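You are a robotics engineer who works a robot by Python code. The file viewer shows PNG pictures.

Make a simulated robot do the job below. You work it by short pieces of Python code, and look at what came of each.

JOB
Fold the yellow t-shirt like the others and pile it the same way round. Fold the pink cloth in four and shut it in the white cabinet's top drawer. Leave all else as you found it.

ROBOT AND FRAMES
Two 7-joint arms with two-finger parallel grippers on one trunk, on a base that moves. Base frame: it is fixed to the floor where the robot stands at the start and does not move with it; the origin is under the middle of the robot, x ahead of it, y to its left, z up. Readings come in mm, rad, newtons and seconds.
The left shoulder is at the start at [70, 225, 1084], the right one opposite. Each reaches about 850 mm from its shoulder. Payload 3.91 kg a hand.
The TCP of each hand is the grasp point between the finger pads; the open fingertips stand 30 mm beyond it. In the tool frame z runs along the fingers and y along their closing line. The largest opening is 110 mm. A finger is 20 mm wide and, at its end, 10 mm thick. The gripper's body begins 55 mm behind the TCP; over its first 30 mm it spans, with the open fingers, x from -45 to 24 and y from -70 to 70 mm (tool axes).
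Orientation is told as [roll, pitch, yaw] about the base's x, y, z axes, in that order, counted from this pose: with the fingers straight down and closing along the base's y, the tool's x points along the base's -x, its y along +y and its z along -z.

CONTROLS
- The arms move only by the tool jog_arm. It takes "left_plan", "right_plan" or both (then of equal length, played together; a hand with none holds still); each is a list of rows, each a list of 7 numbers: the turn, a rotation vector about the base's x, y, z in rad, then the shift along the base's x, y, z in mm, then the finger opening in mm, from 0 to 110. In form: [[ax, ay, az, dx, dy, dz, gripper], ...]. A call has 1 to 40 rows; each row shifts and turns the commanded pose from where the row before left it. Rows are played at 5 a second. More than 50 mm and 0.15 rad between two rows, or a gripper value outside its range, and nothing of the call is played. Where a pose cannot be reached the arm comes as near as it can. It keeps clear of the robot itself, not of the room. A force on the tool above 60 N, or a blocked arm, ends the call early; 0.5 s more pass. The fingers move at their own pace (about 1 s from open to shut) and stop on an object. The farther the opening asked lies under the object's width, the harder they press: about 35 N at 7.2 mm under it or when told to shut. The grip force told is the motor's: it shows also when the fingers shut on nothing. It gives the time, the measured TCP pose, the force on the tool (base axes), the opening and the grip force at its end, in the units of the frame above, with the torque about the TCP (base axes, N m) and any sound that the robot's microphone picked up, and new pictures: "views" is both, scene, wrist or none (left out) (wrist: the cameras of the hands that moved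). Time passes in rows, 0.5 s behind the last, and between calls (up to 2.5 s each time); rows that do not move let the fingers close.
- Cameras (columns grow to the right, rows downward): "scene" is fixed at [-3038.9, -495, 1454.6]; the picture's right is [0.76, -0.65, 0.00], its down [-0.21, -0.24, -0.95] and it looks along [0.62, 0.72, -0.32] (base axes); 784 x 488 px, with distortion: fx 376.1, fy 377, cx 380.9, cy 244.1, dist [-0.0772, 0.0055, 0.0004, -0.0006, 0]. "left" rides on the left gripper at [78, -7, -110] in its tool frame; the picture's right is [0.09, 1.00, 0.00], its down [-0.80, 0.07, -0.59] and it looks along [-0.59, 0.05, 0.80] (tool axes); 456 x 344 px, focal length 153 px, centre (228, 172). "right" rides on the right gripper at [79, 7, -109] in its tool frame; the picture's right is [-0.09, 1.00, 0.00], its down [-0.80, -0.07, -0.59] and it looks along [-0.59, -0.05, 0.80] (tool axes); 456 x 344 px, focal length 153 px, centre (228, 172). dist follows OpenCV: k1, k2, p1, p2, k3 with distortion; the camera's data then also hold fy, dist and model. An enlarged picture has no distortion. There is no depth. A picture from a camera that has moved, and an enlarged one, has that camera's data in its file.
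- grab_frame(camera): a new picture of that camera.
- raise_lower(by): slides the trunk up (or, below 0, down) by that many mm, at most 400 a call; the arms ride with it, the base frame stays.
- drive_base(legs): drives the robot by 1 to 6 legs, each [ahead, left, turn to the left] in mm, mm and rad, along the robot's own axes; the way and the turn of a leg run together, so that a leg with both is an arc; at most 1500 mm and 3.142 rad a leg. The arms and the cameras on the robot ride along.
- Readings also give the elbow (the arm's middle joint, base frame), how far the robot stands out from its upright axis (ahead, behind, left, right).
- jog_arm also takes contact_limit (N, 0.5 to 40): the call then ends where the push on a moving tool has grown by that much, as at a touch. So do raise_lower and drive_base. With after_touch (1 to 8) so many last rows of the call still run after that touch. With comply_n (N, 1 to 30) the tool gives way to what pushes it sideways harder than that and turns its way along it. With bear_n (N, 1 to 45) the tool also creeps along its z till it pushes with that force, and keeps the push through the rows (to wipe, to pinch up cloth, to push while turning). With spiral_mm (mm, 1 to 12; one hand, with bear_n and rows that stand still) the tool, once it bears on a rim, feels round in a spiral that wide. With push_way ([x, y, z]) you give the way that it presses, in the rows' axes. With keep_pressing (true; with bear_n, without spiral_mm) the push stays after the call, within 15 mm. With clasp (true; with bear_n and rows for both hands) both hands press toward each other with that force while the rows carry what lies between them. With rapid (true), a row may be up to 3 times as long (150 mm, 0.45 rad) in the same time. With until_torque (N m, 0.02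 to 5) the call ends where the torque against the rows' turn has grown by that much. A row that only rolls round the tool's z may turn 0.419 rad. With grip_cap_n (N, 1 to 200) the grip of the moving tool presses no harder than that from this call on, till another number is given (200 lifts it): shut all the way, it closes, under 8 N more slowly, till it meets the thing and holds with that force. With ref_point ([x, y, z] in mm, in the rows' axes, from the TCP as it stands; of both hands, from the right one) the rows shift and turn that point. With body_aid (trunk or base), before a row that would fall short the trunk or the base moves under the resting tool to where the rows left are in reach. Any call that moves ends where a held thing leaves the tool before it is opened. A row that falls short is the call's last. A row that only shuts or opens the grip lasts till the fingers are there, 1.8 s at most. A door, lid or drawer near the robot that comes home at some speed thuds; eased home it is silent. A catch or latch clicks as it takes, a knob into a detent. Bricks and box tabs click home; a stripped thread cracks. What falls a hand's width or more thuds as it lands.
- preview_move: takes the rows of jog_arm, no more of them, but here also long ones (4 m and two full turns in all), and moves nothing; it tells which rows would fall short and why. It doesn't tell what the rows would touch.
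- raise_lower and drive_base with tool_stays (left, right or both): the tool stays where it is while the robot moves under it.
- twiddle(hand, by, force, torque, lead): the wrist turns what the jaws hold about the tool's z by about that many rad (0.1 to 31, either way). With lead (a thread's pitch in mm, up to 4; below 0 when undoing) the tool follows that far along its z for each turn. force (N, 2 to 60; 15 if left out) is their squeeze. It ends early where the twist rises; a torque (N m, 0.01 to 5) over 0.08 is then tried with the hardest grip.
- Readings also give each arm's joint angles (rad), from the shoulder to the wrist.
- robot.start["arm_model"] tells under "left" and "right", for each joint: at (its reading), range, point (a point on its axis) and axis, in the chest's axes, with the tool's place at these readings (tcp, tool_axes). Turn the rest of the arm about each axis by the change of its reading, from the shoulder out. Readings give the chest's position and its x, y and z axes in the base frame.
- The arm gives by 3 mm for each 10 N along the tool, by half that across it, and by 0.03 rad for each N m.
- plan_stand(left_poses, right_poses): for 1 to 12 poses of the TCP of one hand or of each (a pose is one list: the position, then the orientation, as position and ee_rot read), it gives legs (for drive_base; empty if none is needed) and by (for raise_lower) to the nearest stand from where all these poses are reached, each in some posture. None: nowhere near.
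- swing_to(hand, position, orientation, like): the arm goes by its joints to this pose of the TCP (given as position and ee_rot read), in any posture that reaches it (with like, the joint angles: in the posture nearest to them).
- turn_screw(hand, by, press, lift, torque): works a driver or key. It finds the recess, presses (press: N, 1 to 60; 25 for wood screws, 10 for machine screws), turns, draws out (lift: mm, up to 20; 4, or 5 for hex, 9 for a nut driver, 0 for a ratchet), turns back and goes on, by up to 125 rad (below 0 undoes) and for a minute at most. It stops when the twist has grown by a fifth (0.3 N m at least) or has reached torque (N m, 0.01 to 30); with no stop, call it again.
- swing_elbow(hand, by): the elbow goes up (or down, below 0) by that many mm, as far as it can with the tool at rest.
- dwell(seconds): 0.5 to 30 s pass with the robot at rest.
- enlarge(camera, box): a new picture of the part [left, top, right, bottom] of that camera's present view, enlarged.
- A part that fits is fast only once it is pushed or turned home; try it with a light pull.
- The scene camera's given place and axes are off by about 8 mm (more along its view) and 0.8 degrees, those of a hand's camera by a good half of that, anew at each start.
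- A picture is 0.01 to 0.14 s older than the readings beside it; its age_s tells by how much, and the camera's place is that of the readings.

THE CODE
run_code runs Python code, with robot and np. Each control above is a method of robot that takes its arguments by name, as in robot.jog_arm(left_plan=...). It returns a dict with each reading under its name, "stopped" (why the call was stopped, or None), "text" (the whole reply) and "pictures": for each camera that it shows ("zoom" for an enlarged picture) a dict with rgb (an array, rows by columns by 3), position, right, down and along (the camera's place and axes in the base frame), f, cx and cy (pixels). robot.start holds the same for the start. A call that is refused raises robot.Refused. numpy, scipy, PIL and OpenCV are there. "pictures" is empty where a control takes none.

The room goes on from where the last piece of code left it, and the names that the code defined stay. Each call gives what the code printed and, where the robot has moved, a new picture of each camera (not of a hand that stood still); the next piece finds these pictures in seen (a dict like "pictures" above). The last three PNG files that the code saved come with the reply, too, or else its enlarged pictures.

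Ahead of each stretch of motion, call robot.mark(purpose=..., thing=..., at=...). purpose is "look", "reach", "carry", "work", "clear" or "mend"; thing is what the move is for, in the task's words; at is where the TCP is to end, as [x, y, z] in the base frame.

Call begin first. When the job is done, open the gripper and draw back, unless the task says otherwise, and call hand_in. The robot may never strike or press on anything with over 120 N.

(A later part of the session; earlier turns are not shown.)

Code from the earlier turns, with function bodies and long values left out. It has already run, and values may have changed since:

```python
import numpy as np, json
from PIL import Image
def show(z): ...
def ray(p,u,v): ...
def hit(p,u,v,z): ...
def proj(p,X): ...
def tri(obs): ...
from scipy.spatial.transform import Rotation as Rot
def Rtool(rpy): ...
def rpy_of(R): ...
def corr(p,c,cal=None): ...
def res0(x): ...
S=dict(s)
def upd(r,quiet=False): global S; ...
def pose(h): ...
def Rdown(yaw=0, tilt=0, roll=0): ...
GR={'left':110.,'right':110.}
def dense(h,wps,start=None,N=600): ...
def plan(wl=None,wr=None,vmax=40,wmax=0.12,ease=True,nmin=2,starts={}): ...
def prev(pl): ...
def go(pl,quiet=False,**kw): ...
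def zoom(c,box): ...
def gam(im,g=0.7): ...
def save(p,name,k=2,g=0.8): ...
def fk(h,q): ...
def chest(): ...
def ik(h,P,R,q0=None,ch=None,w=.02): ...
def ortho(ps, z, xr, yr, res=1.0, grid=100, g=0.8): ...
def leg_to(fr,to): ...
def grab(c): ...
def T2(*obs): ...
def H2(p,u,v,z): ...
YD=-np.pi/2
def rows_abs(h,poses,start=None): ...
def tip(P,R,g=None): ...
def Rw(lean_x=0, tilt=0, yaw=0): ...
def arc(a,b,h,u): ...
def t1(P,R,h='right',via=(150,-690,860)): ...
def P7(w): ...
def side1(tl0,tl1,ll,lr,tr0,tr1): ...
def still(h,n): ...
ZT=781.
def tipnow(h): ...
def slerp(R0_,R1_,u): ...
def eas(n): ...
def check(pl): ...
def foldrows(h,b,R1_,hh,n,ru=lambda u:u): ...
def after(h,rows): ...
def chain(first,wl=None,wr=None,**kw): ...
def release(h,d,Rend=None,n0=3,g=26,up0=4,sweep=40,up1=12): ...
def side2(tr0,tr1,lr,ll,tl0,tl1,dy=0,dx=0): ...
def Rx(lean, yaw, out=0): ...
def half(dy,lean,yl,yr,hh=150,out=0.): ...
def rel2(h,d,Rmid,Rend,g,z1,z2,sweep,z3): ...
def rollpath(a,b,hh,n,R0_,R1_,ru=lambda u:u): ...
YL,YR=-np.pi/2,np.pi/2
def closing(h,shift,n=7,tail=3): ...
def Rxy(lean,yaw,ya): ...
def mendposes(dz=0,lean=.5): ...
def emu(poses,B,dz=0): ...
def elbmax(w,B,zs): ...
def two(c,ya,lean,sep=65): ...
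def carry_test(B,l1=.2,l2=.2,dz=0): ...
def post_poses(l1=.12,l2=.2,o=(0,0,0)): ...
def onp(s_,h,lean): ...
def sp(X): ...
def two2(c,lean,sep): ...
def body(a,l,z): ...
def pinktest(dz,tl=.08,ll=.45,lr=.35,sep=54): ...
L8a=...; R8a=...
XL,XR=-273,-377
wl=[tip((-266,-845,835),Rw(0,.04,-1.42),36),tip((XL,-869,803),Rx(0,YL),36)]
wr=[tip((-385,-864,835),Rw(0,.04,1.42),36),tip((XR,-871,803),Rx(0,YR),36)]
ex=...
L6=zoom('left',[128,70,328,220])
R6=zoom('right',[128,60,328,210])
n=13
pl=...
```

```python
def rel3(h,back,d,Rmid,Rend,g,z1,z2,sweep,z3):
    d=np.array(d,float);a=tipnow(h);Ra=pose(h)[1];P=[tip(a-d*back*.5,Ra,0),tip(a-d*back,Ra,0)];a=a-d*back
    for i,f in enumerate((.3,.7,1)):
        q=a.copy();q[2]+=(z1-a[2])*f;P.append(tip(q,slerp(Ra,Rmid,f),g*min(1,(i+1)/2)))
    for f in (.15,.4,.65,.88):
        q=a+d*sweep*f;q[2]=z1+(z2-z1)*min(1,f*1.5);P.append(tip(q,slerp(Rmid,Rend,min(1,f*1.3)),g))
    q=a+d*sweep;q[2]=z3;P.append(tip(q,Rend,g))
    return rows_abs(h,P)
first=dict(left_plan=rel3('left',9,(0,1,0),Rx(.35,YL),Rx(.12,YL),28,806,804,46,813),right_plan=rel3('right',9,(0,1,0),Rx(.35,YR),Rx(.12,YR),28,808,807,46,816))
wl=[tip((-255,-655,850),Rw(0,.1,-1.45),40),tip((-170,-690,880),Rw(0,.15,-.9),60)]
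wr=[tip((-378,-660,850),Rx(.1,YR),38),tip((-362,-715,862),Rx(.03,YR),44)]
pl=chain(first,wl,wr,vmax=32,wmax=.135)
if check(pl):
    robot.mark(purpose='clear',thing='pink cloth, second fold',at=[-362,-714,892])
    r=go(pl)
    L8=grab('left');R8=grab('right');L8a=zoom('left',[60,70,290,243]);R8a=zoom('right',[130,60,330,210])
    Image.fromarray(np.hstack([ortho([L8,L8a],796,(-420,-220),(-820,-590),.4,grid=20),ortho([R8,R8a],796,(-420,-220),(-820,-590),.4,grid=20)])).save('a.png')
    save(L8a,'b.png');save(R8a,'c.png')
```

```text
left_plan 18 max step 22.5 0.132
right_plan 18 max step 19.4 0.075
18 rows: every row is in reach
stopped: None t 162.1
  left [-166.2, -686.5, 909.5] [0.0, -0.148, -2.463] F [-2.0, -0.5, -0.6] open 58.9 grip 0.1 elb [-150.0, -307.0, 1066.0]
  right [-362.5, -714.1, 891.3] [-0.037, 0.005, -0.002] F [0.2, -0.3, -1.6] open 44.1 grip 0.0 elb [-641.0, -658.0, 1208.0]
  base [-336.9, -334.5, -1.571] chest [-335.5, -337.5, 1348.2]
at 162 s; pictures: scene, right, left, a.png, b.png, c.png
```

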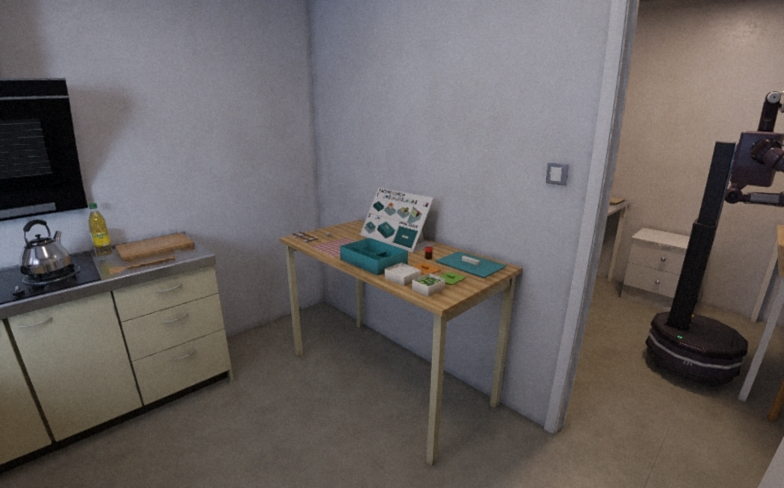

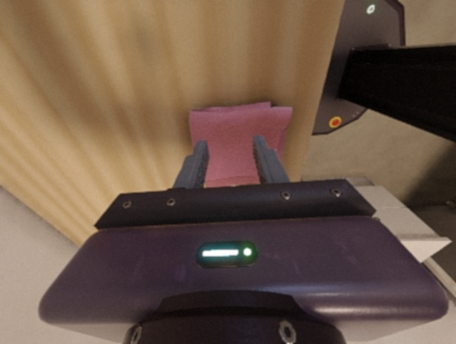

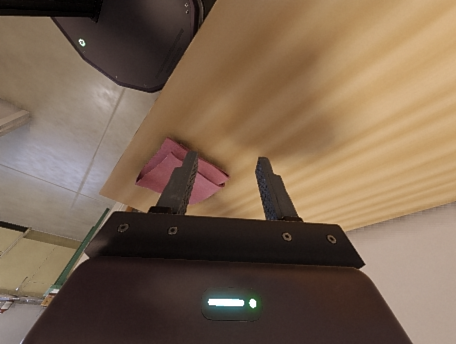

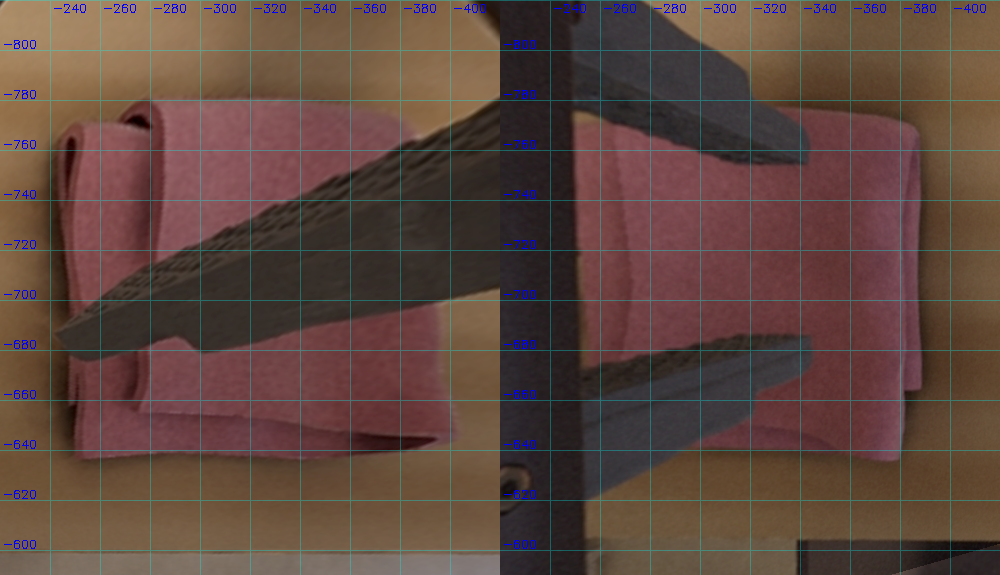

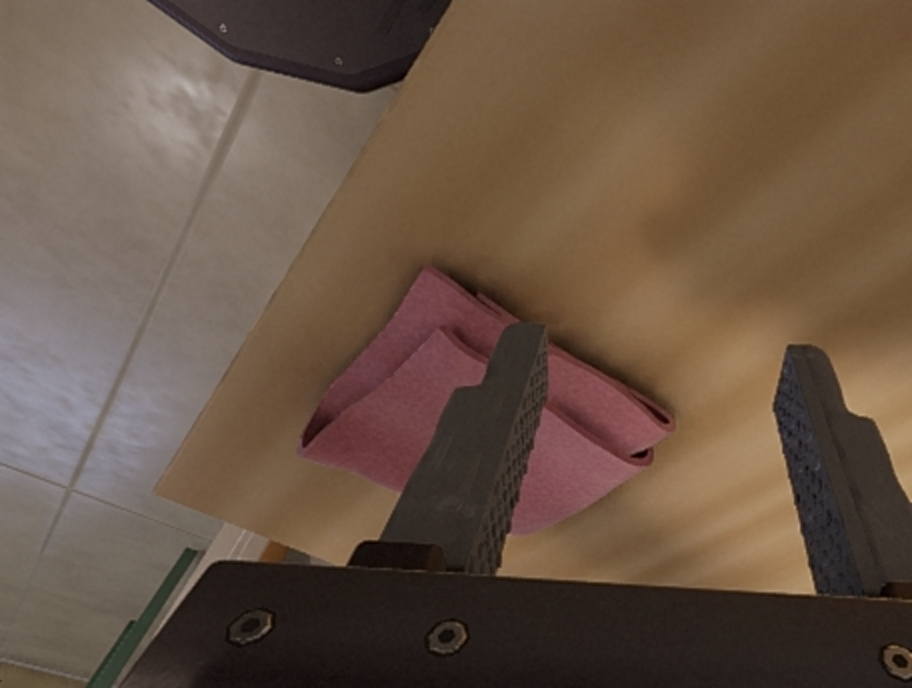

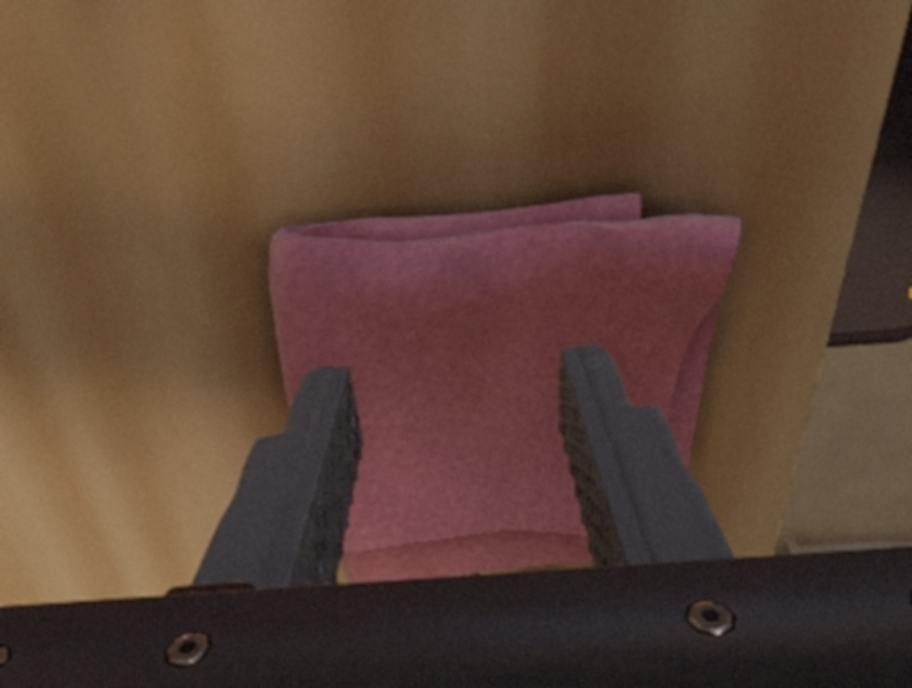

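```python
hd=S['robot x, y, heading'][2]
wr=[tip((-328,-750,830),Rx(-.04,YR),44),tip((-322,-756,802),Rx(-.07,YR),44)]
wl=[tip(body(400,190,885),Rdown(hd-.55,.3),58),tip(body(440,200,895),Rdown(hd-.2,.45),56)]
pl=plan(wl,wr,vmax=26,wmax=.13)
if check(pl):
    robot.mark(purpose='reach',thing='folded pink cloth',at=[-322,-745,817])
    r=go(pl)
    b_=zoom('right',[128,60,328,210]);save(b_,'c.png')
    r=go(dict(right_plan=still('right',8)),bear_n=8)
    if S['right_contact_force'][2]>4:
        r=go(dict(right_plan=closing('right',(0,14,0),8)),bear_n=8)
    R6=zoom('right',[128,60,328,210]);save(R6,'b.png');save(grab('left'),'a.png')
    print(tipnow('right'))
```

```text
left_plan 7 max step 17.5 0.143
right_plan 7 max step 21.5 0.03
7 rows: left hand would fall short: row 4, 5, 6, 7 (row 4: the arm would meet the robot's body; short by 16.0 mm and 0.14 rad; another posture of the arm reaches the last pose; with body_aid the robot looks for a place from which the rows are in reach)
at 162 s; pictures: scene
```

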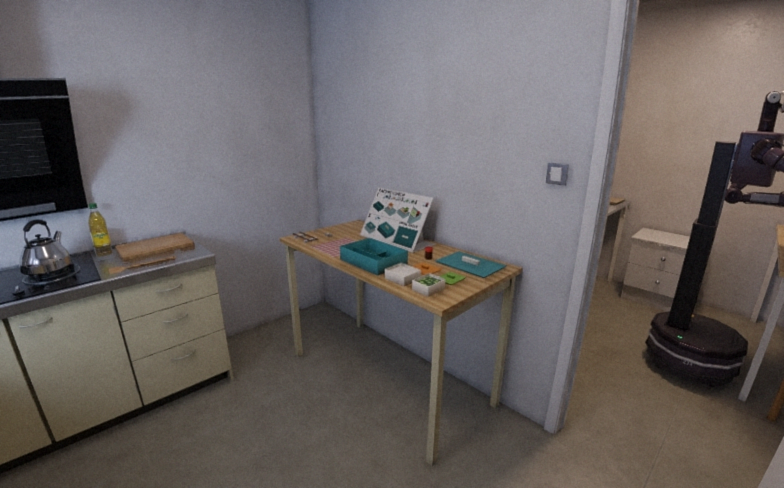

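```python
print(S['left_joint angles'])
good=None
for c_ in ([tip(body(420,180,870),Rdown(hd-.6,.35),58),tip(body(470,190,880),Rdown(hd-.25,.55),56)],
           [tip(body(430,170,875),Rot.from_euler('z',hd+np.pi/2).as_matrix()@Rot.from_euler('x',-.3).as_matrix()@Rdown(YD-.6,0),58),tip(body(480,180,885),Rdown(hd-.1,.6),56)],
           [tip(body(480,180,885),Rdown(hd-.1,.6),56)]):
    pl=plan(c_,wr if len(c_)==2 else wr[1:],vmax=26,wmax=.13)
    if 'every row' in prev(pl)['text'] and good is None and len(c_)==2: good=pl
print(good is not None)
```

```text
[-0.394, -0.131, -0.017, 2.108, -0.15, -1.621, -0.784]
7 rows: left hand would fall short: row 3, 4, 5, 6, 7 (row 3: the arm would meet the robot's body; short by 24.0 mm and 0.14 rad; another posture of the arm reaches the last pose; with body_aid the robot looks for a place from which the rows are in reach)
9 rows: every row is in reach
8 rows: left hand would fall short: row 3, 4, 5, 6, 7, 8 (row 3: the arm would meet the robot's body; short by 10.0 mm and 0.07 rad; another posture of the arm reaches the last pose; with body_aid the robot looks for a place from which the rows are in reach)
True
at 162 s; pictures: scene
```

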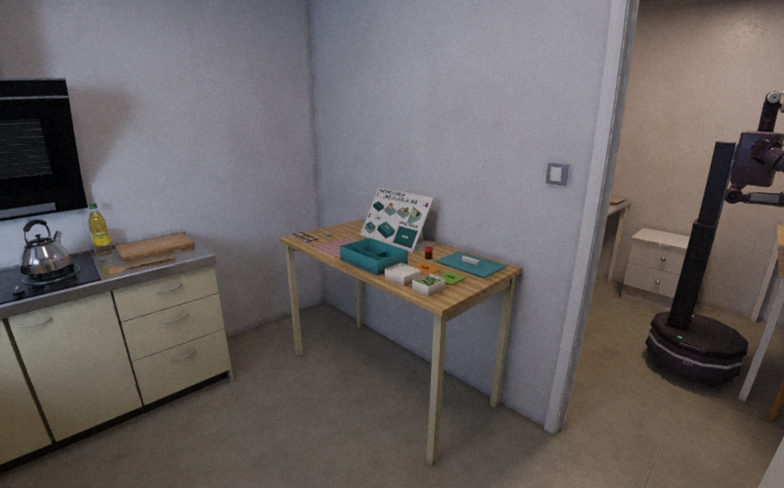

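```python
robot.mark(purpose='reach',thing='folded pink cloth',at=[-322,-745,817])
r=go(good)
b_=zoom('right',[128,60,328,210]);save(b_,'c.png')
r=go(dict(right_plan=still('right',8)),bear_n=8)
if S['right_contact_force'][2]>4:
    r=go(dict(right_plan=closing('right',(0,14,0),8)),bear_n=8)
R6=zoom('right',[128,60,328,210]);save(R6,'b.png')
print(tipnow('right'))
```

```text
stopped: None t 165.0
  left [-155.9, -798.3, 909.4] [0.005, -0.595, -1.677] F [0.5, 0.5, -1.8] open 55.8 grip 0.0 elb [-131.0, -329.0, 1056.0]
  right [-321.5, -758.9, 831.4] [0.075, -0.004, -0.002] F [1.8, -1.3, -1.3] open 44.1 grip 0.0 elb [-566.0, -668.0, 1203.0]
  base [-336.9, -334.5, -1.571] chest [-334.8, -338.1, 1346.9]
stopped: None t 166.8
  left [-156.1, -798.1, 909.3] [0.005, -0.595, -1.677] F [0.5, 0.4, -1.8] open 55.8 grip 0.0 elb [-131.0, -330.0, 1056.0]
  right [-321.4, -758.2, 818.7] [0.078, -0.005, -0.002] F [1.1, -1.8, 7.2] open 44.1 grip 0.0 elb [-561.0, -665.0, 1198.0]
  base [-336.9, -334.5, -1.571] chest [-335.0, -337.5, 1347.0]
stopped: None t 169.2
  left [-156.0, -798.2, 909.4] [0.005, -0.595, -1.677] F [0.3, 0.6, -1.8] open 55.8 grip 0.2 elb [-131.0, -329.0, 1056.0]
  right [-320.7, -745.2, 821.1] [0.07, -0.002, -0.004] F [0.4, -2.1, 8.5] open 10.9 grip 35.3 elb [-568.0, -664.0, 1196.0]
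  base [-336.9, -334.6, -1.571] chest [-334.9, -337.7, 1346.9]
[-320.6 -743.1  791.2]
at 169 s; pictures: scene, right, left, c.png, b.png
```

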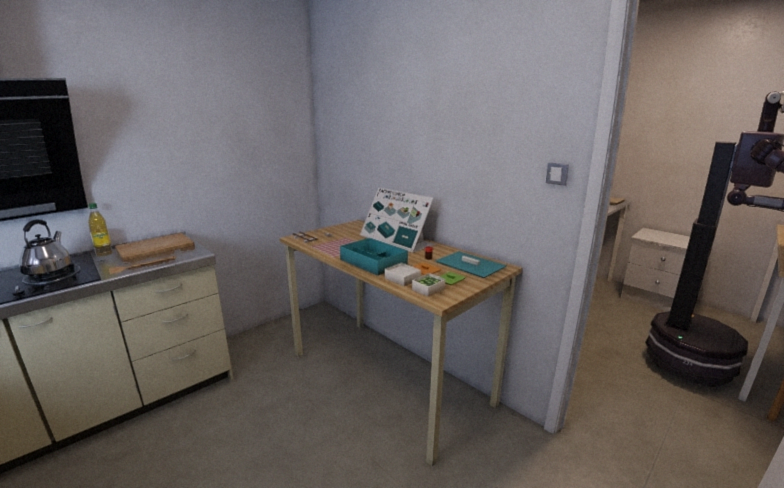

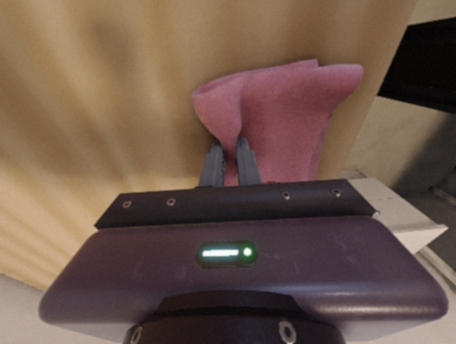

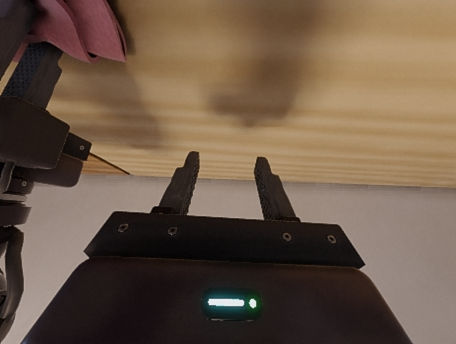

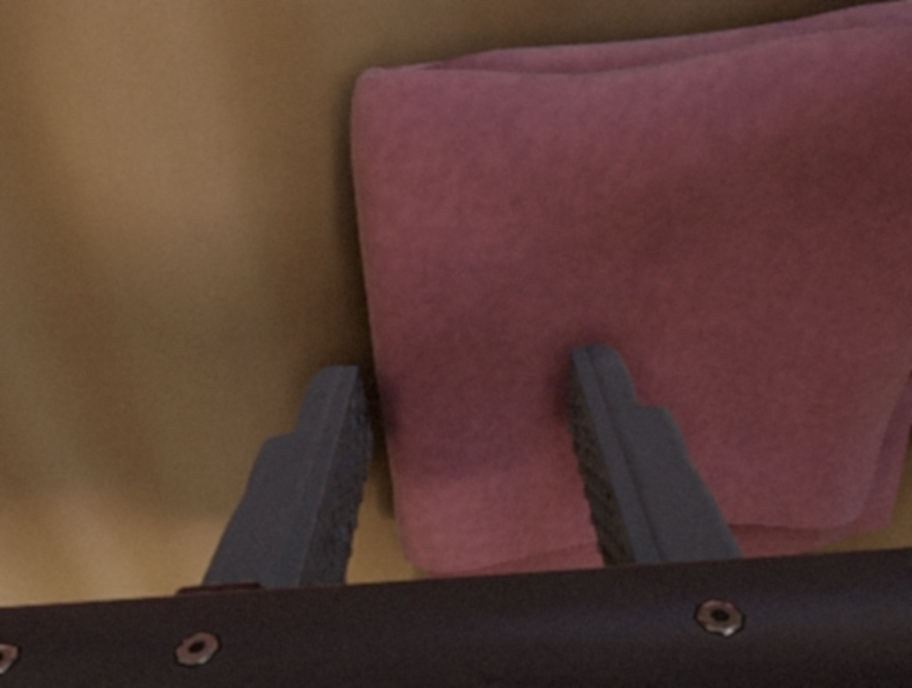

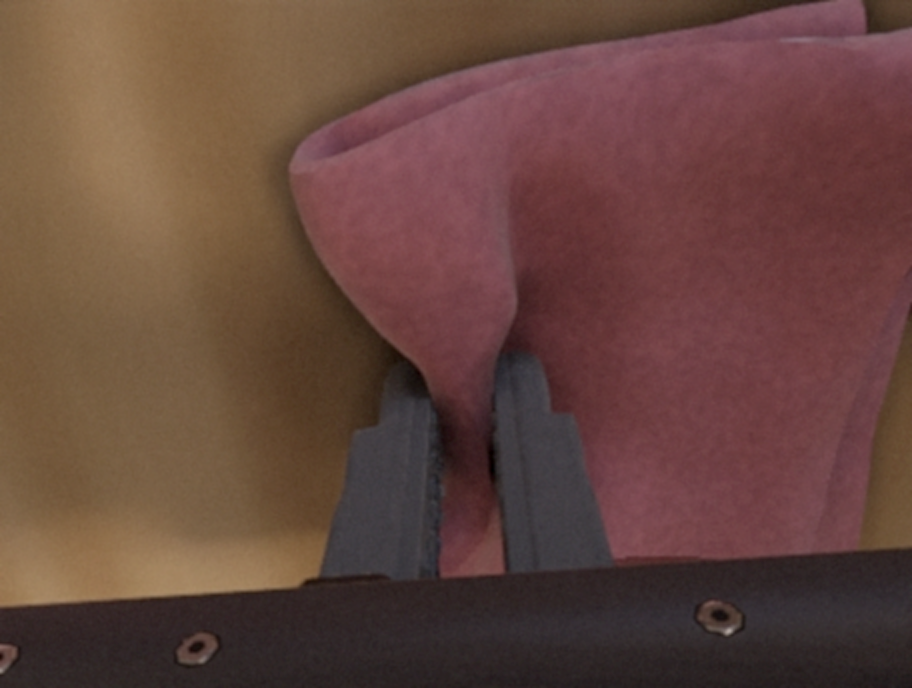

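```python
wr=[tip((-325,-735,860),Rx(0,YR-.1)),tip((-400,-735,920),Rw(0,.05,.9)),tip(body(410,-150,925),Rdown(hd+.3,.12))]
KN=np.array([352,46,439.]);TK=.95
def cabtest(B,dz,TK=.95,op=260,yc=0):
    Rk=Rdown(0,TK);zk=Rk[:,2]
    hold=[(w[0],w[1]) for w in wr]
    Lp=[(pose('left')[0],pose('left')[1])]*3+emu([tip(KN-60*zk,Rk),tip(KN+12*zk,Rk)]+[tip(KN+12*zk-[op*f,0,0],Rk) for f in (.33,.66,1,1,1,1,1,1,.5,0)],B,dz)
    Rp=hold+[hold[-1]]*5+emu([tip((240,yc+30,660),Rdown(.1,.1)),tip((260,yc+50,470),Rdown(0,0)),tip((260,yc-30,378),Rdown(0,0)),tip((260,yc-75,385),Rdown(0,0)),tip((240,yc-120,620),Rdown(0,.1)),tip((200,-220,620),Rdown(0,.1)),tip((200,-220,620),Rdown(0,.1))],B,dz)
    print(B,dz,TK);prev(dict(left_plan=rows_abs('left',Lp),right_plan=rows_abs('right',Rp)))
for B,dz in (((-250,-60,0),-370),((-230,-40,0),-330),((-270,-60,0),-400)):
    cabtest(B,dz)
```

```text
(-250, -60, 0) -370 0.95
15 rows: right hand would fall short: row 10 (row 10: the arm would meet the robot's body; short by 27.0 mm and 0.017 rad; another posture of the arm reaches the last pose; with body_aid the robot looks for a place from which the rows are in reach)
(-230, -40, 0) -330 0.95
15 rows: right hand would fall short: row 10 (row 10: the arm would meet the robot's body; short by 8.0 mm and 0.0 rad; another posture of the arm reaches the last pose; with body_aid the robot looks for a place from which the rows are in reach)
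(-270, -60, 0) -400 0.95
15 rows: right hand would fall short: row 10, 11 (row 10: the arm would meet the robot's body; short by 35.0 mm and 0.017 rad; another posture of the arm reaches the last pose; with body_aid the robot looks for a place from which the rows are in reach)
at 170 s; pictures: scene
```

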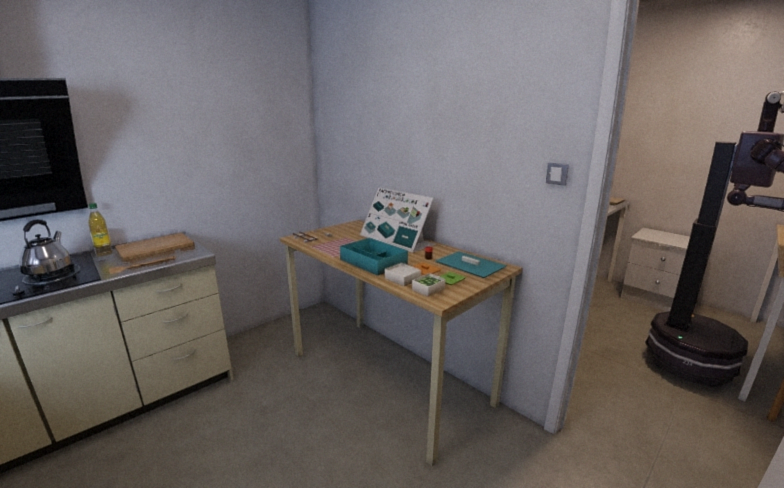

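```python
pl=plan(None,wr,vmax=30,wmax=.13)
if check(pl):
    robot.mark(purpose='carry',thing='folded pink cloth to the cabinet',at=[175,-160,955])
    r=go(pl)
    R13=grab('right');save(zoom('right',[108,30,348,210]),'a.png')
    if S['right_opening']>5:
        r=upd(robot.drive_base(legs=[leg_to(S['robot x, y, heading'],(-235,-10,0))]))
        L14=grab('left');R14=grab('right');save(L14,'b.png');save(R14,'c.png')
```

```text
right_plan 14 max step 26.3 0.14
14 rows: every row is in reach
stopped: None t 173.1
  left [-157.0, -798.2, 909.6] [0.005, -0.595, -1.677] F [0.2, 0.8, -1.6] open 55.8 grip 0.1 elb [-131.0, -330.0, 1057.0]
  right [-489.6, -739.5, 951.4] [0.003, -0.12, -1.267] F [1.6, 0.0, -1.3] open 9.4 grip 31.0 elb [-762.0, -621.0, 1294.0]
  base [-336.9, -334.5, -1.571] chest [-336.3, -337.6, 1347.1]
stopped: None t 178.4
  left [211.5, 190.0, 909.7] [0.005, -0.595, -0.063] F [-0.9, 1.6, -1.1] open 55.8 grip 0.1 elb [-258.0, 196.0, 1057.0]
  right [167.5, -144.7, 950.9] [0.003, -0.117, 0.347] F [0.2, 1.0, -1.3] open 9.4 grip 30.4 elb [61.0, -422.0, 1294.0]
  base [-245.7, -8.2, 0.044] chest [-240.7, -9.0, 1347.1]
at 179 s; pictures: scene, right, left, a.png, b.png, c.png
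```

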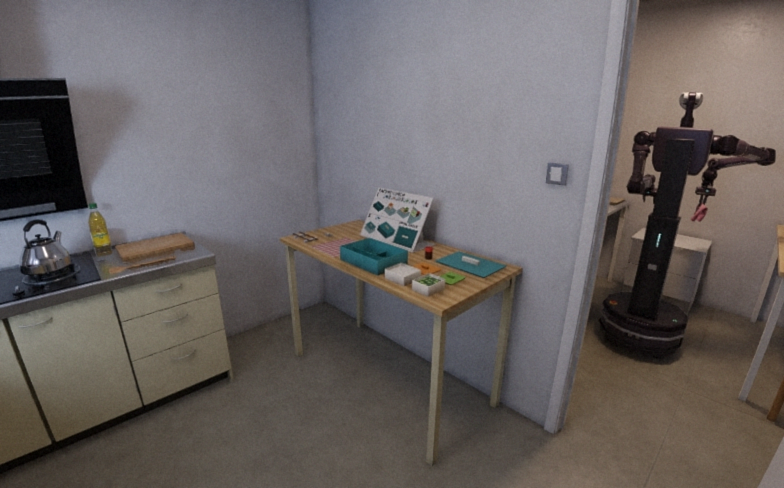

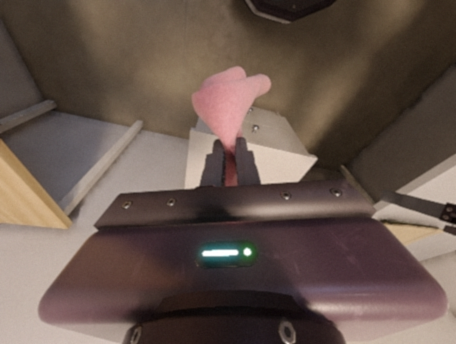

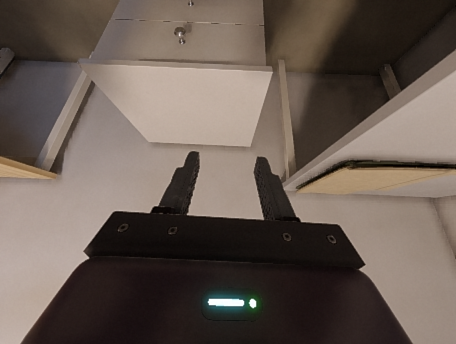

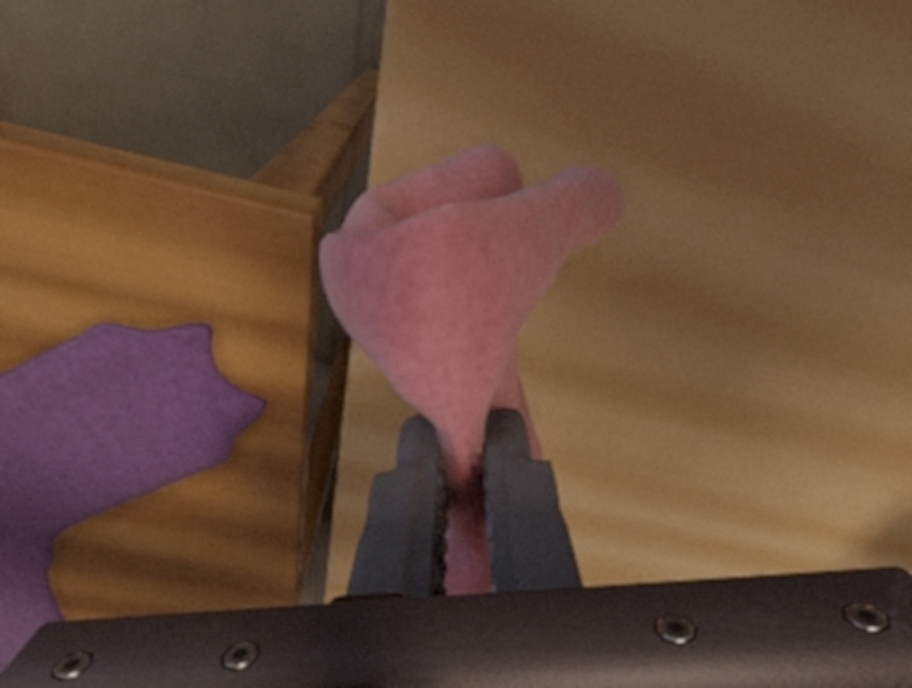

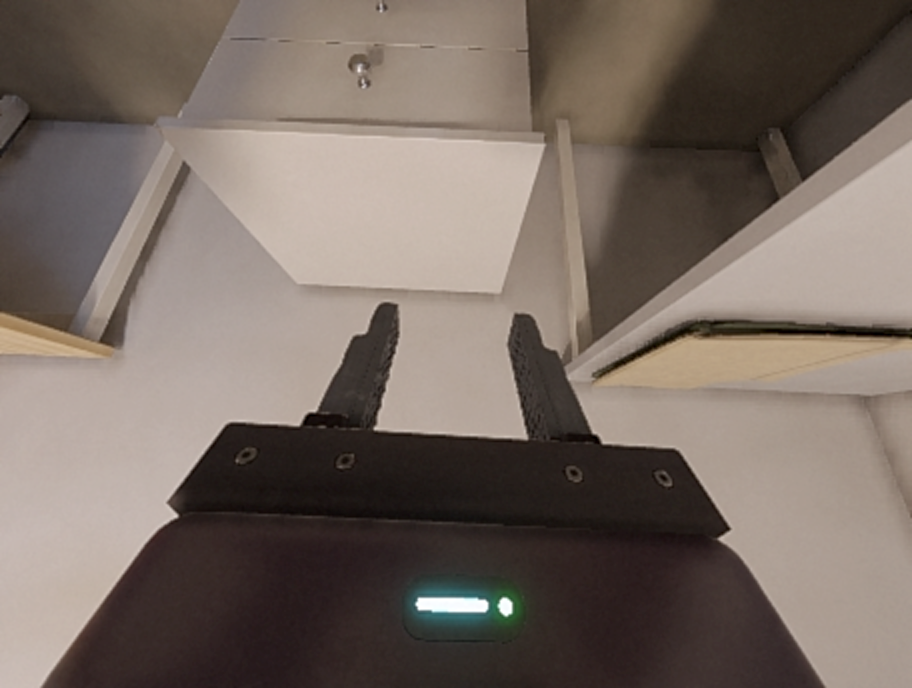

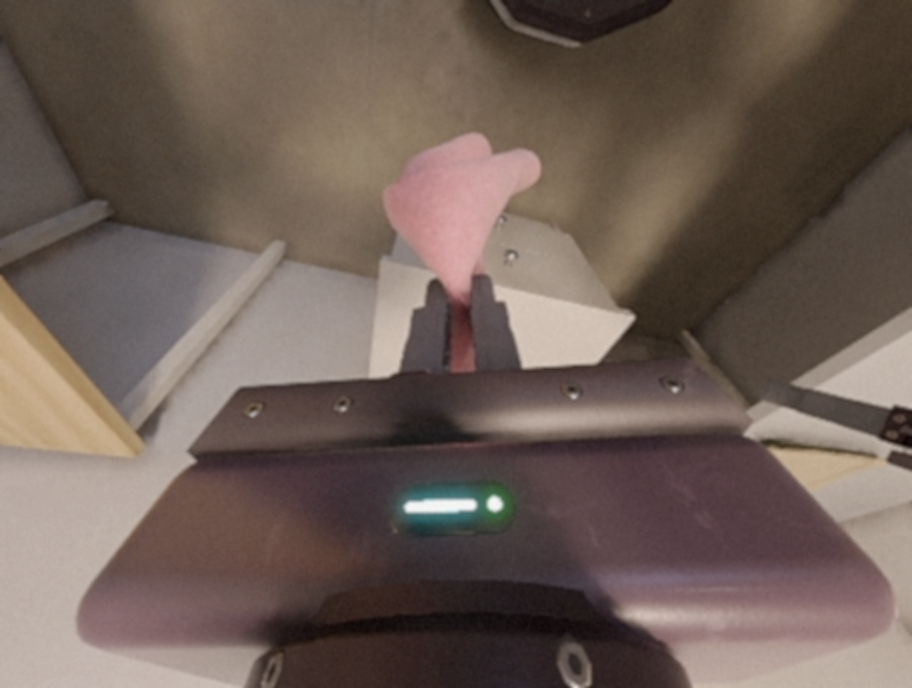

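```python
L14a=zoom('left',[70,0,290,165]);R14a=zoom('right',[225,95,325,170]);Lk=zoom('left',[150,10,210,55]);Rk_=zoom('right',[235,112,280,146])
robot.mark(purpose='reach',thing="white cabinet's top drawer knob",at=[337,46,450])
r=upd(robot.raise_lower(by=-335))
L15=grab('left');R15=grab('right');L15a=zoom('left',[60,40,220,160])
save(np.hstack([Lk['rgb'],Rk_['rgb']]),'a.png',1);save(L15a,'b.png');save(L15,'c.png')
```

```text
stopped: None t 186.0
  left [210.9, 189.9, 575.6] [0.007, -0.595, -0.063] F [0.7, 0.4, -2.4] open 55.8 grip 0.1 elb [-258.0, 196.0, 721.0]
  right [167.2, -144.1, 616.9] [0.005, -0.117, 0.347] F [1.1, 0.8, -2.1] open 9.4 grip 30.6 elb [62.0, -422.0, 959.0]
  base [-245.8, -8.1, 0.044] chest [-241.5, -9.2, 1011.6]
at 186 s; pictures: scene, right, left, a.png, b.png, c.png
```

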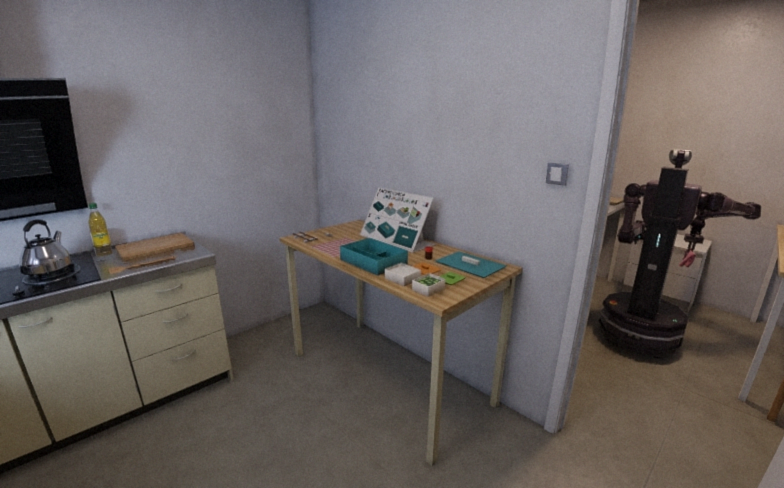

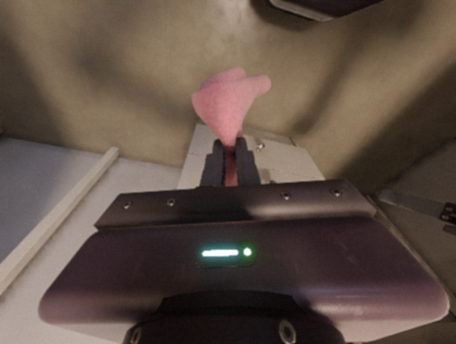

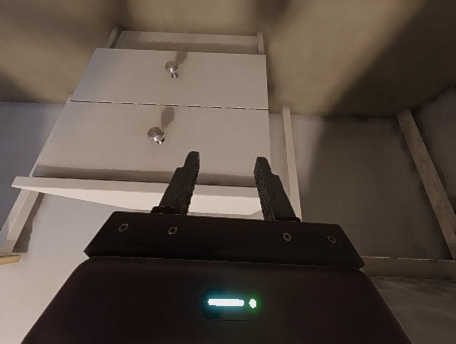

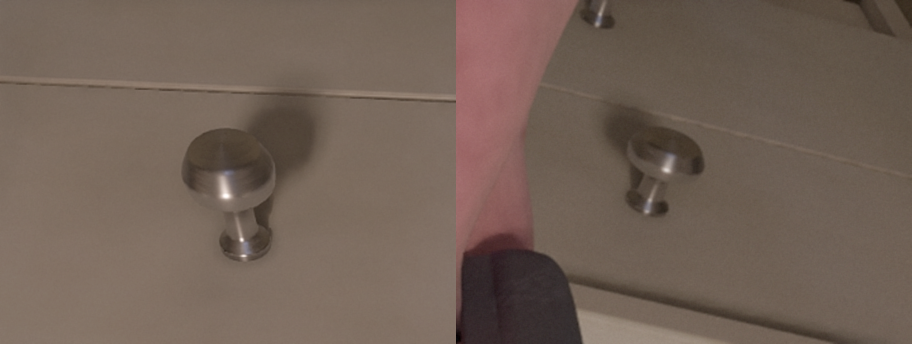

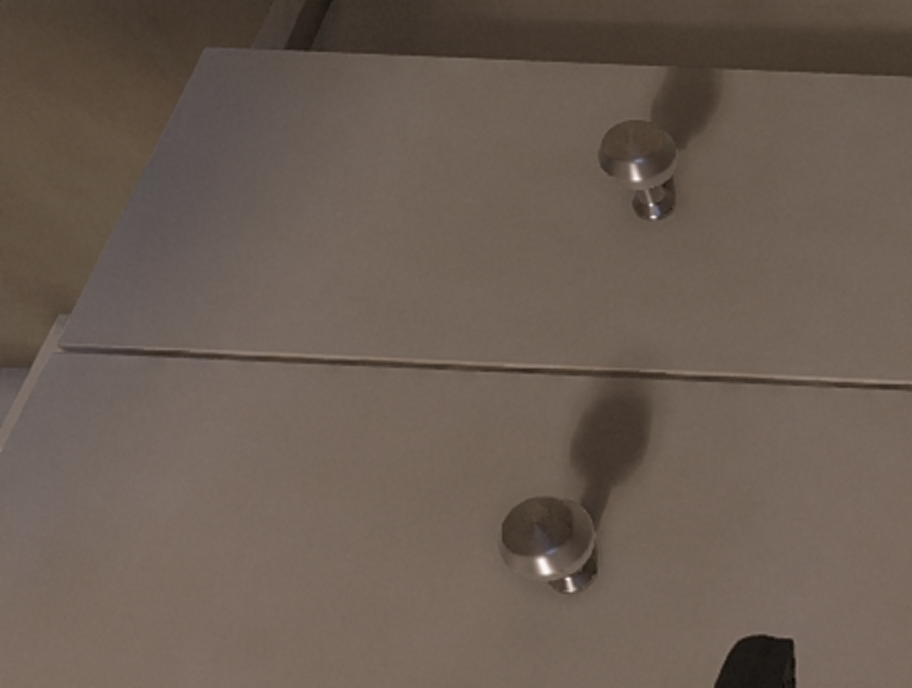

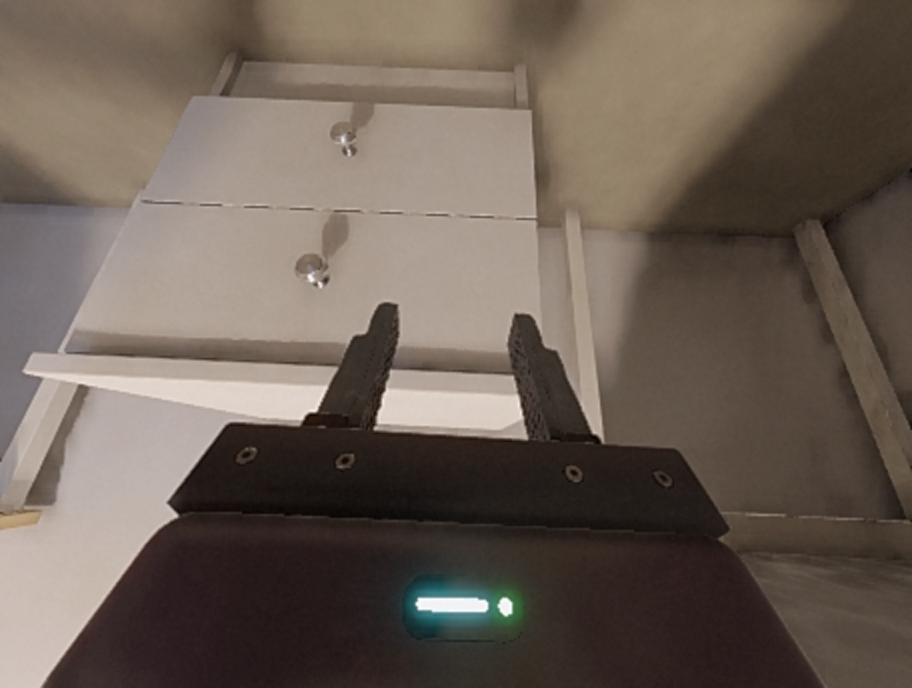

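```python
KN,e=tri([(Lk,228,170),(Rk_,666-456,154),(L15a,547.5/2,540/2)]);print('head',KN,e)
KF,e=tri([(Lk,245,241),(Rk_,647-456,203),(L15a,572/2,571/2)]);print('foot',KF,e)
print('dia',np.linalg.norm(KN-L15a['position'])*48/L15a['f'])
c1=T2((L14,229,39),(L15,141,202));c2=T2((L14,528,51),(L15,537,219));print(c1,c2)
t1=T2((L14,158,126),(L15,23,371));print('top corner',t1)
dv=c2[0]-c1[0];YC=np.arctan2(dv[1],dv[0])-np.pi/2;print('yaw',YC, 'split z line',[hit(L15,u/2,v/2,341) for u,v in((141,202),(537,219))])
```

```text
head [356.6  34.9 438.5] [0.1, 1.1, 1.0]
foot [379.9  35.  438. ] [0.2, 0.3, 0.2]
dia 39.852817764824884
(array([ 377.9, -195.5,  346.9]), [3.2, 3.2]) (array([381.9, 281.5, 337.8]), [0.2, 0.2])
top corner (array([ 369.6, -218.6,  559.4]), [1.4, 1.4])
yaw -0.008432759374965793 split z line [array([ 381.8, -205.9,  341. ]), array([378.3, 280.6, 341. ])]
at 186 s; pictures: none, as the robot has not moved
```

```python
Rk=Rdown(0.007,.95);zk=Rk[:,2]
wl=[tip((262,85,512),Rdown(0,.85),66),tip(KN-50*zk,Rk,66),tip(KN+14*zk,Rk,66)]
wr=[tip((180,-150,640),Rdown(.3,.15)),tip((195,-155,675),Rdown(.2,.17)),tip((205,-155,688),Rdown(.15,.18))]
pl=plan(wl,wr,vmax=30)
if check(pl):
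    robot.mark(purpose='reach',thing="white cabinet's top drawer knob",at=[344,35,448])
    r=go(pl)
    a=zoom('left',[128,90,328,240]);save(a,'a.png')
    save(zoom('scene',[660,170,740,300]),'b.png',1)
```

```text
left_plan 11 max step 31.4 0.068
right_plan 11 max step 13.7 0.037
11 rows: every row is in reach
stopped: None t 191.3
  left [344.3, 35.6, 447.1] [-0.002, -0.949, 0.009] F [-1.3, -0.9, -2.2] open 66.7 grip 0.1 elb [-87.0, 175.0, 733.0]
  right [199.8, -156.9, 716.4] [0.002, -0.18, 0.152] F [0.3, 1.8, -1.0] open 9.4 grip 30.6 elb [61.0, -429.0, 1035.0]
  base [-245.8, -8.1, 0.044] chest [-240.8, -9.8, 1013.9]
at 191 s; pictures: scene, right, left, a.png, b.png
```

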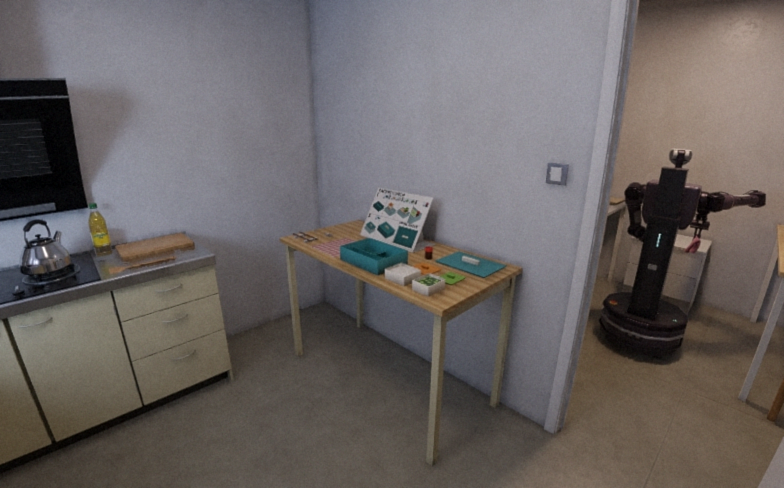

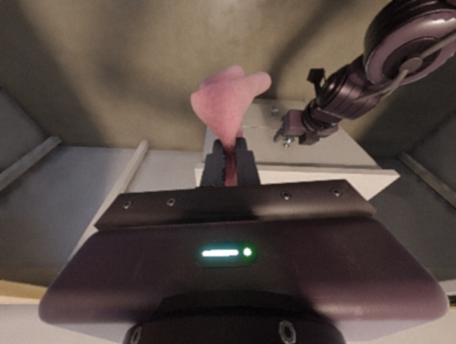

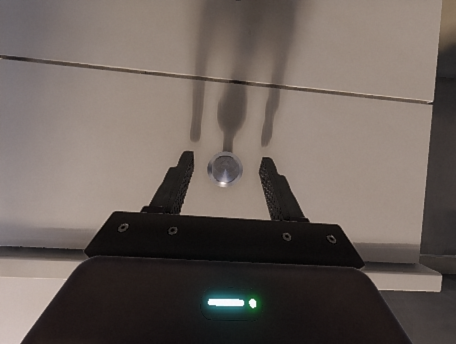

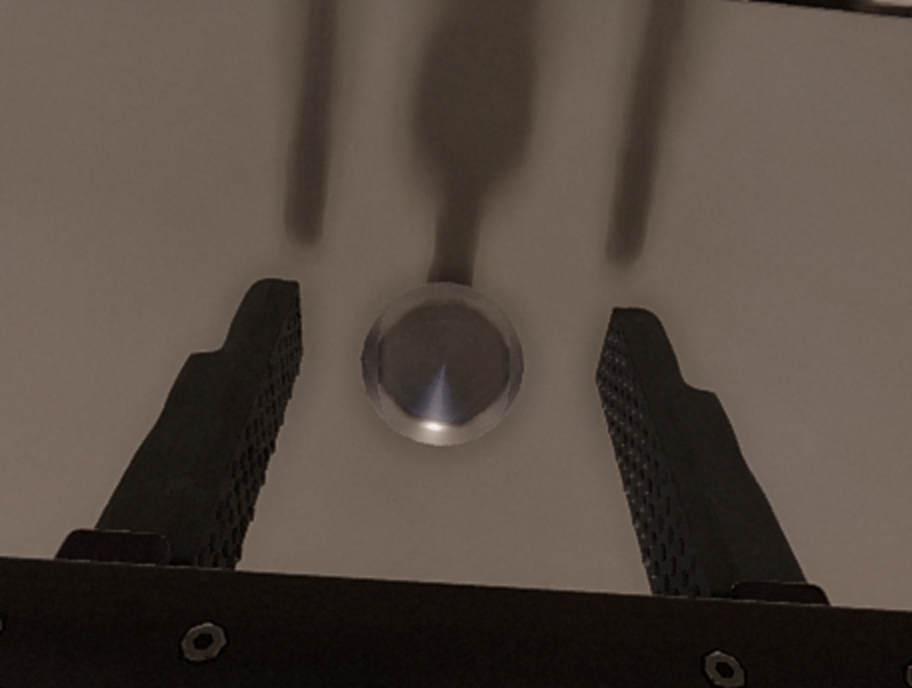

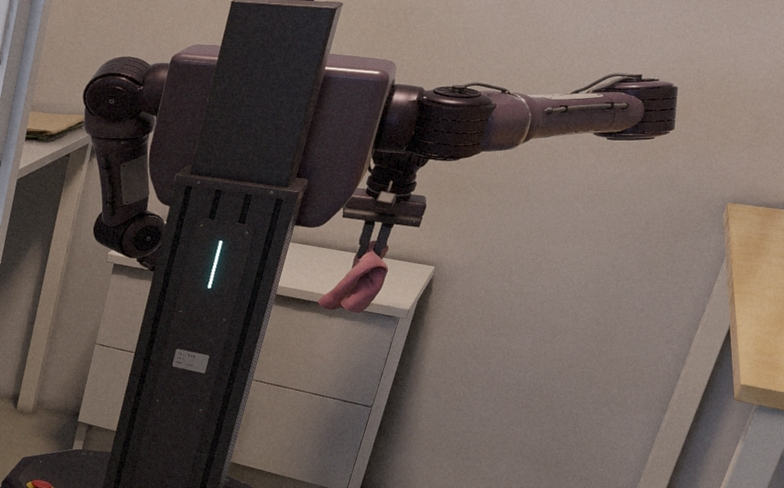

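```python
DX=np.array([np.cos(.007),np.sin(.007),0])
robot.mark(purpose='work',thing="white cabinet's top drawer, pull open",at=[104,33,447])
r=go(dict(left_plan=[[0,0,0,0,0,0,0]]))
P_shut=pose('left')[0].copy()
def line(h,v,n,g=None):
    u=np.diff(np.r_[0,eas(n)]);return [[0,0,0,*(np.array(v)*x).round(2).tolist(),GR[h] if g is None else g] for x in u]
if 25<S['left_opening']<45:
    r=go(dict(left_plan=[[0,0,0,*(-DX*5).tolist(),0]]*3),contact_limit=38)
    if r['stopped'] is None and abs(S['left_contact_force'][0])<35:
        r=go(dict(left_plan=line('left',-DX*205,12)),comply_n=8)
    print(r['text'][-300:])
save(grab('right'),'a.png');save(grab('left'),'b.png')
```

```text
stopped: None t 192.6
  left [344.0, 33.5, 447.0] [-0.002, -0.948, 0.005] F [-0.9, -6.1, -2.3] open 33.9 grip 34.5 elb [-87.0, 175.0, 733.0]
  right [199.9, -157.3, 716.4] [0.002, -0.18, 0.152] F [0.1, 1.6, -0.9] open 9.4 grip 30.3 elb [61.0, -429.0, 1035.0]
  base [-245.8, -8.2, 0.044] chest [-240.6, -10.1, 1013.9]
stopped: None t 193.7
  left [333.6, 33.5, 447.0] [-0.002, -0.948, 0.005] F [11.4, -5.6, -1.2] open 33.9 grip 35.1 elb [-98.0, 179.0, 729.0]
  right [200.1, -157.1, 716.6] [0.002, -0.18, 0.152] F [-0.6, 1.6, -0.4] open 9.4 grip 30.4 elb [60.0, -429.0, 1035.9]
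  base [-245.7, -8.1, 0.044] chest [-239.4, -10.1, 1013.9]
stopped: None t 196.5
  left [125.1, 33.9, 447.1] [-0.004, -0.946, 0.005] F [1.4, -7.2, -2.8] open 33.9 grip 34.8 elb [-262.0, 230.0, 724.0]
  right [199.8, -157.0, 716.3] [0.002, -0.18, 0.152] F [-0.5, 1.8, -1.5] open 9.4 grip 30.5 elb [61.0, -428.0, 1035.0]
  base [-245.8, -8.1, 0.044] chest [-241.6, -9.9, 1014.0]
urn about the tool's z of: [4.887, -1.222]
trunk travel left (down, up): [-507.0, 433.0]
robot x, y, heading: [-245.8, -8.1, 0.044]
stands out: [470.0, 260.0, 310.0, 500.0]
chest position: [-241.6, -9.9, 1014.0]
chest axes: [[0.9989, 0.0466, -0.003], [-0.0466, 0.9989, 0.0012], [0.003, -0.0011, 1.0]]
at 196 s; pictures: scene, left, a.png, b.png
```

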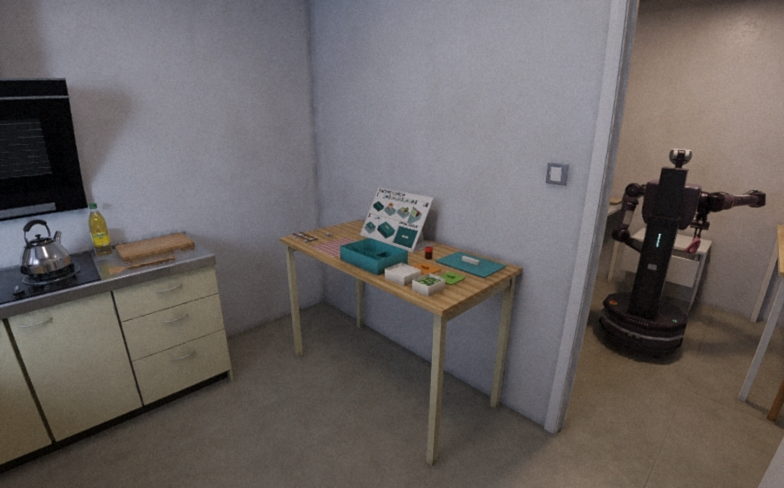

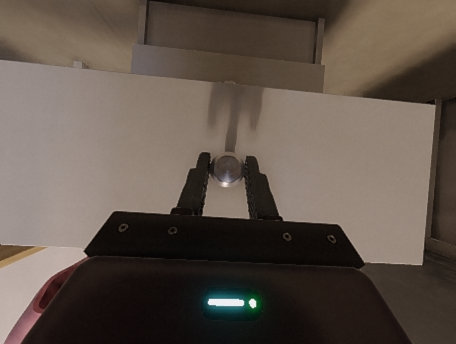

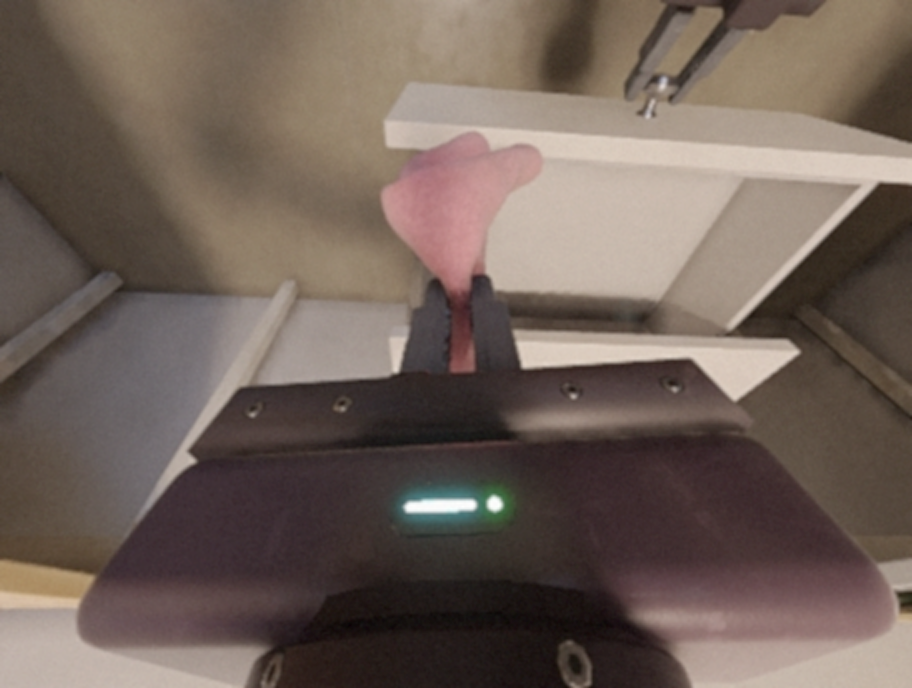

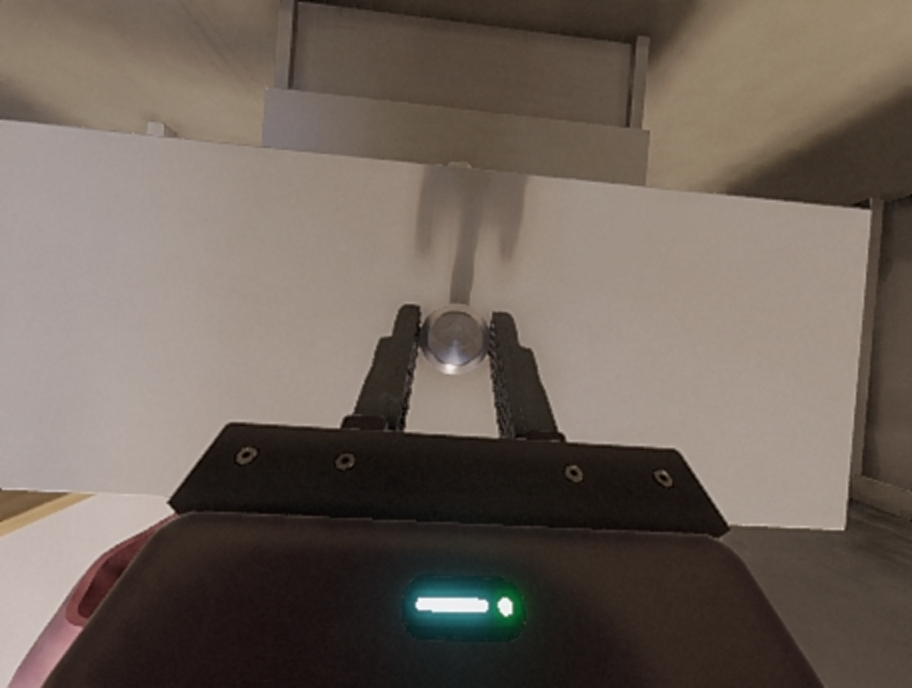

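```python
R16=zoom('right',[190,30,456,230])
r=go(dict(left_plan=[[0,0,0,*(-DX*5).tolist(),0]]*10),contact_limit=18)
print('open by',P_shut-pose('left')[0])
R17=zoom('right',[190,30,456,230]);save(R16,'a.png');save(R17,'b.png');save(zoom('scene',[660,200,730,300]),'c.png',1)
```

```text
stopped: None t 198.9
  left [74.8, 33.9, 447.1] [-0.002, -0.948, 0.003] F [3.1, -3.7, -2.1] open 33.9 grip 35.1 elb [-293.0, 237.0, 734.0]
  right [199.8, -156.9, 716.4] [0.002, -0.18, 0.152] F [-0.9, 1.9, -1.3] open 9.4 grip 30.2 elb [61.0, -428.0, 1035.0]
  base [-245.8, -8.1, 0.044] chest [-241.8, -9.8, 1013.9]
open by [269.2  -0.4  -0.1]
at 199 s; pictures: scene, left, a.png, b.png, c.png
```

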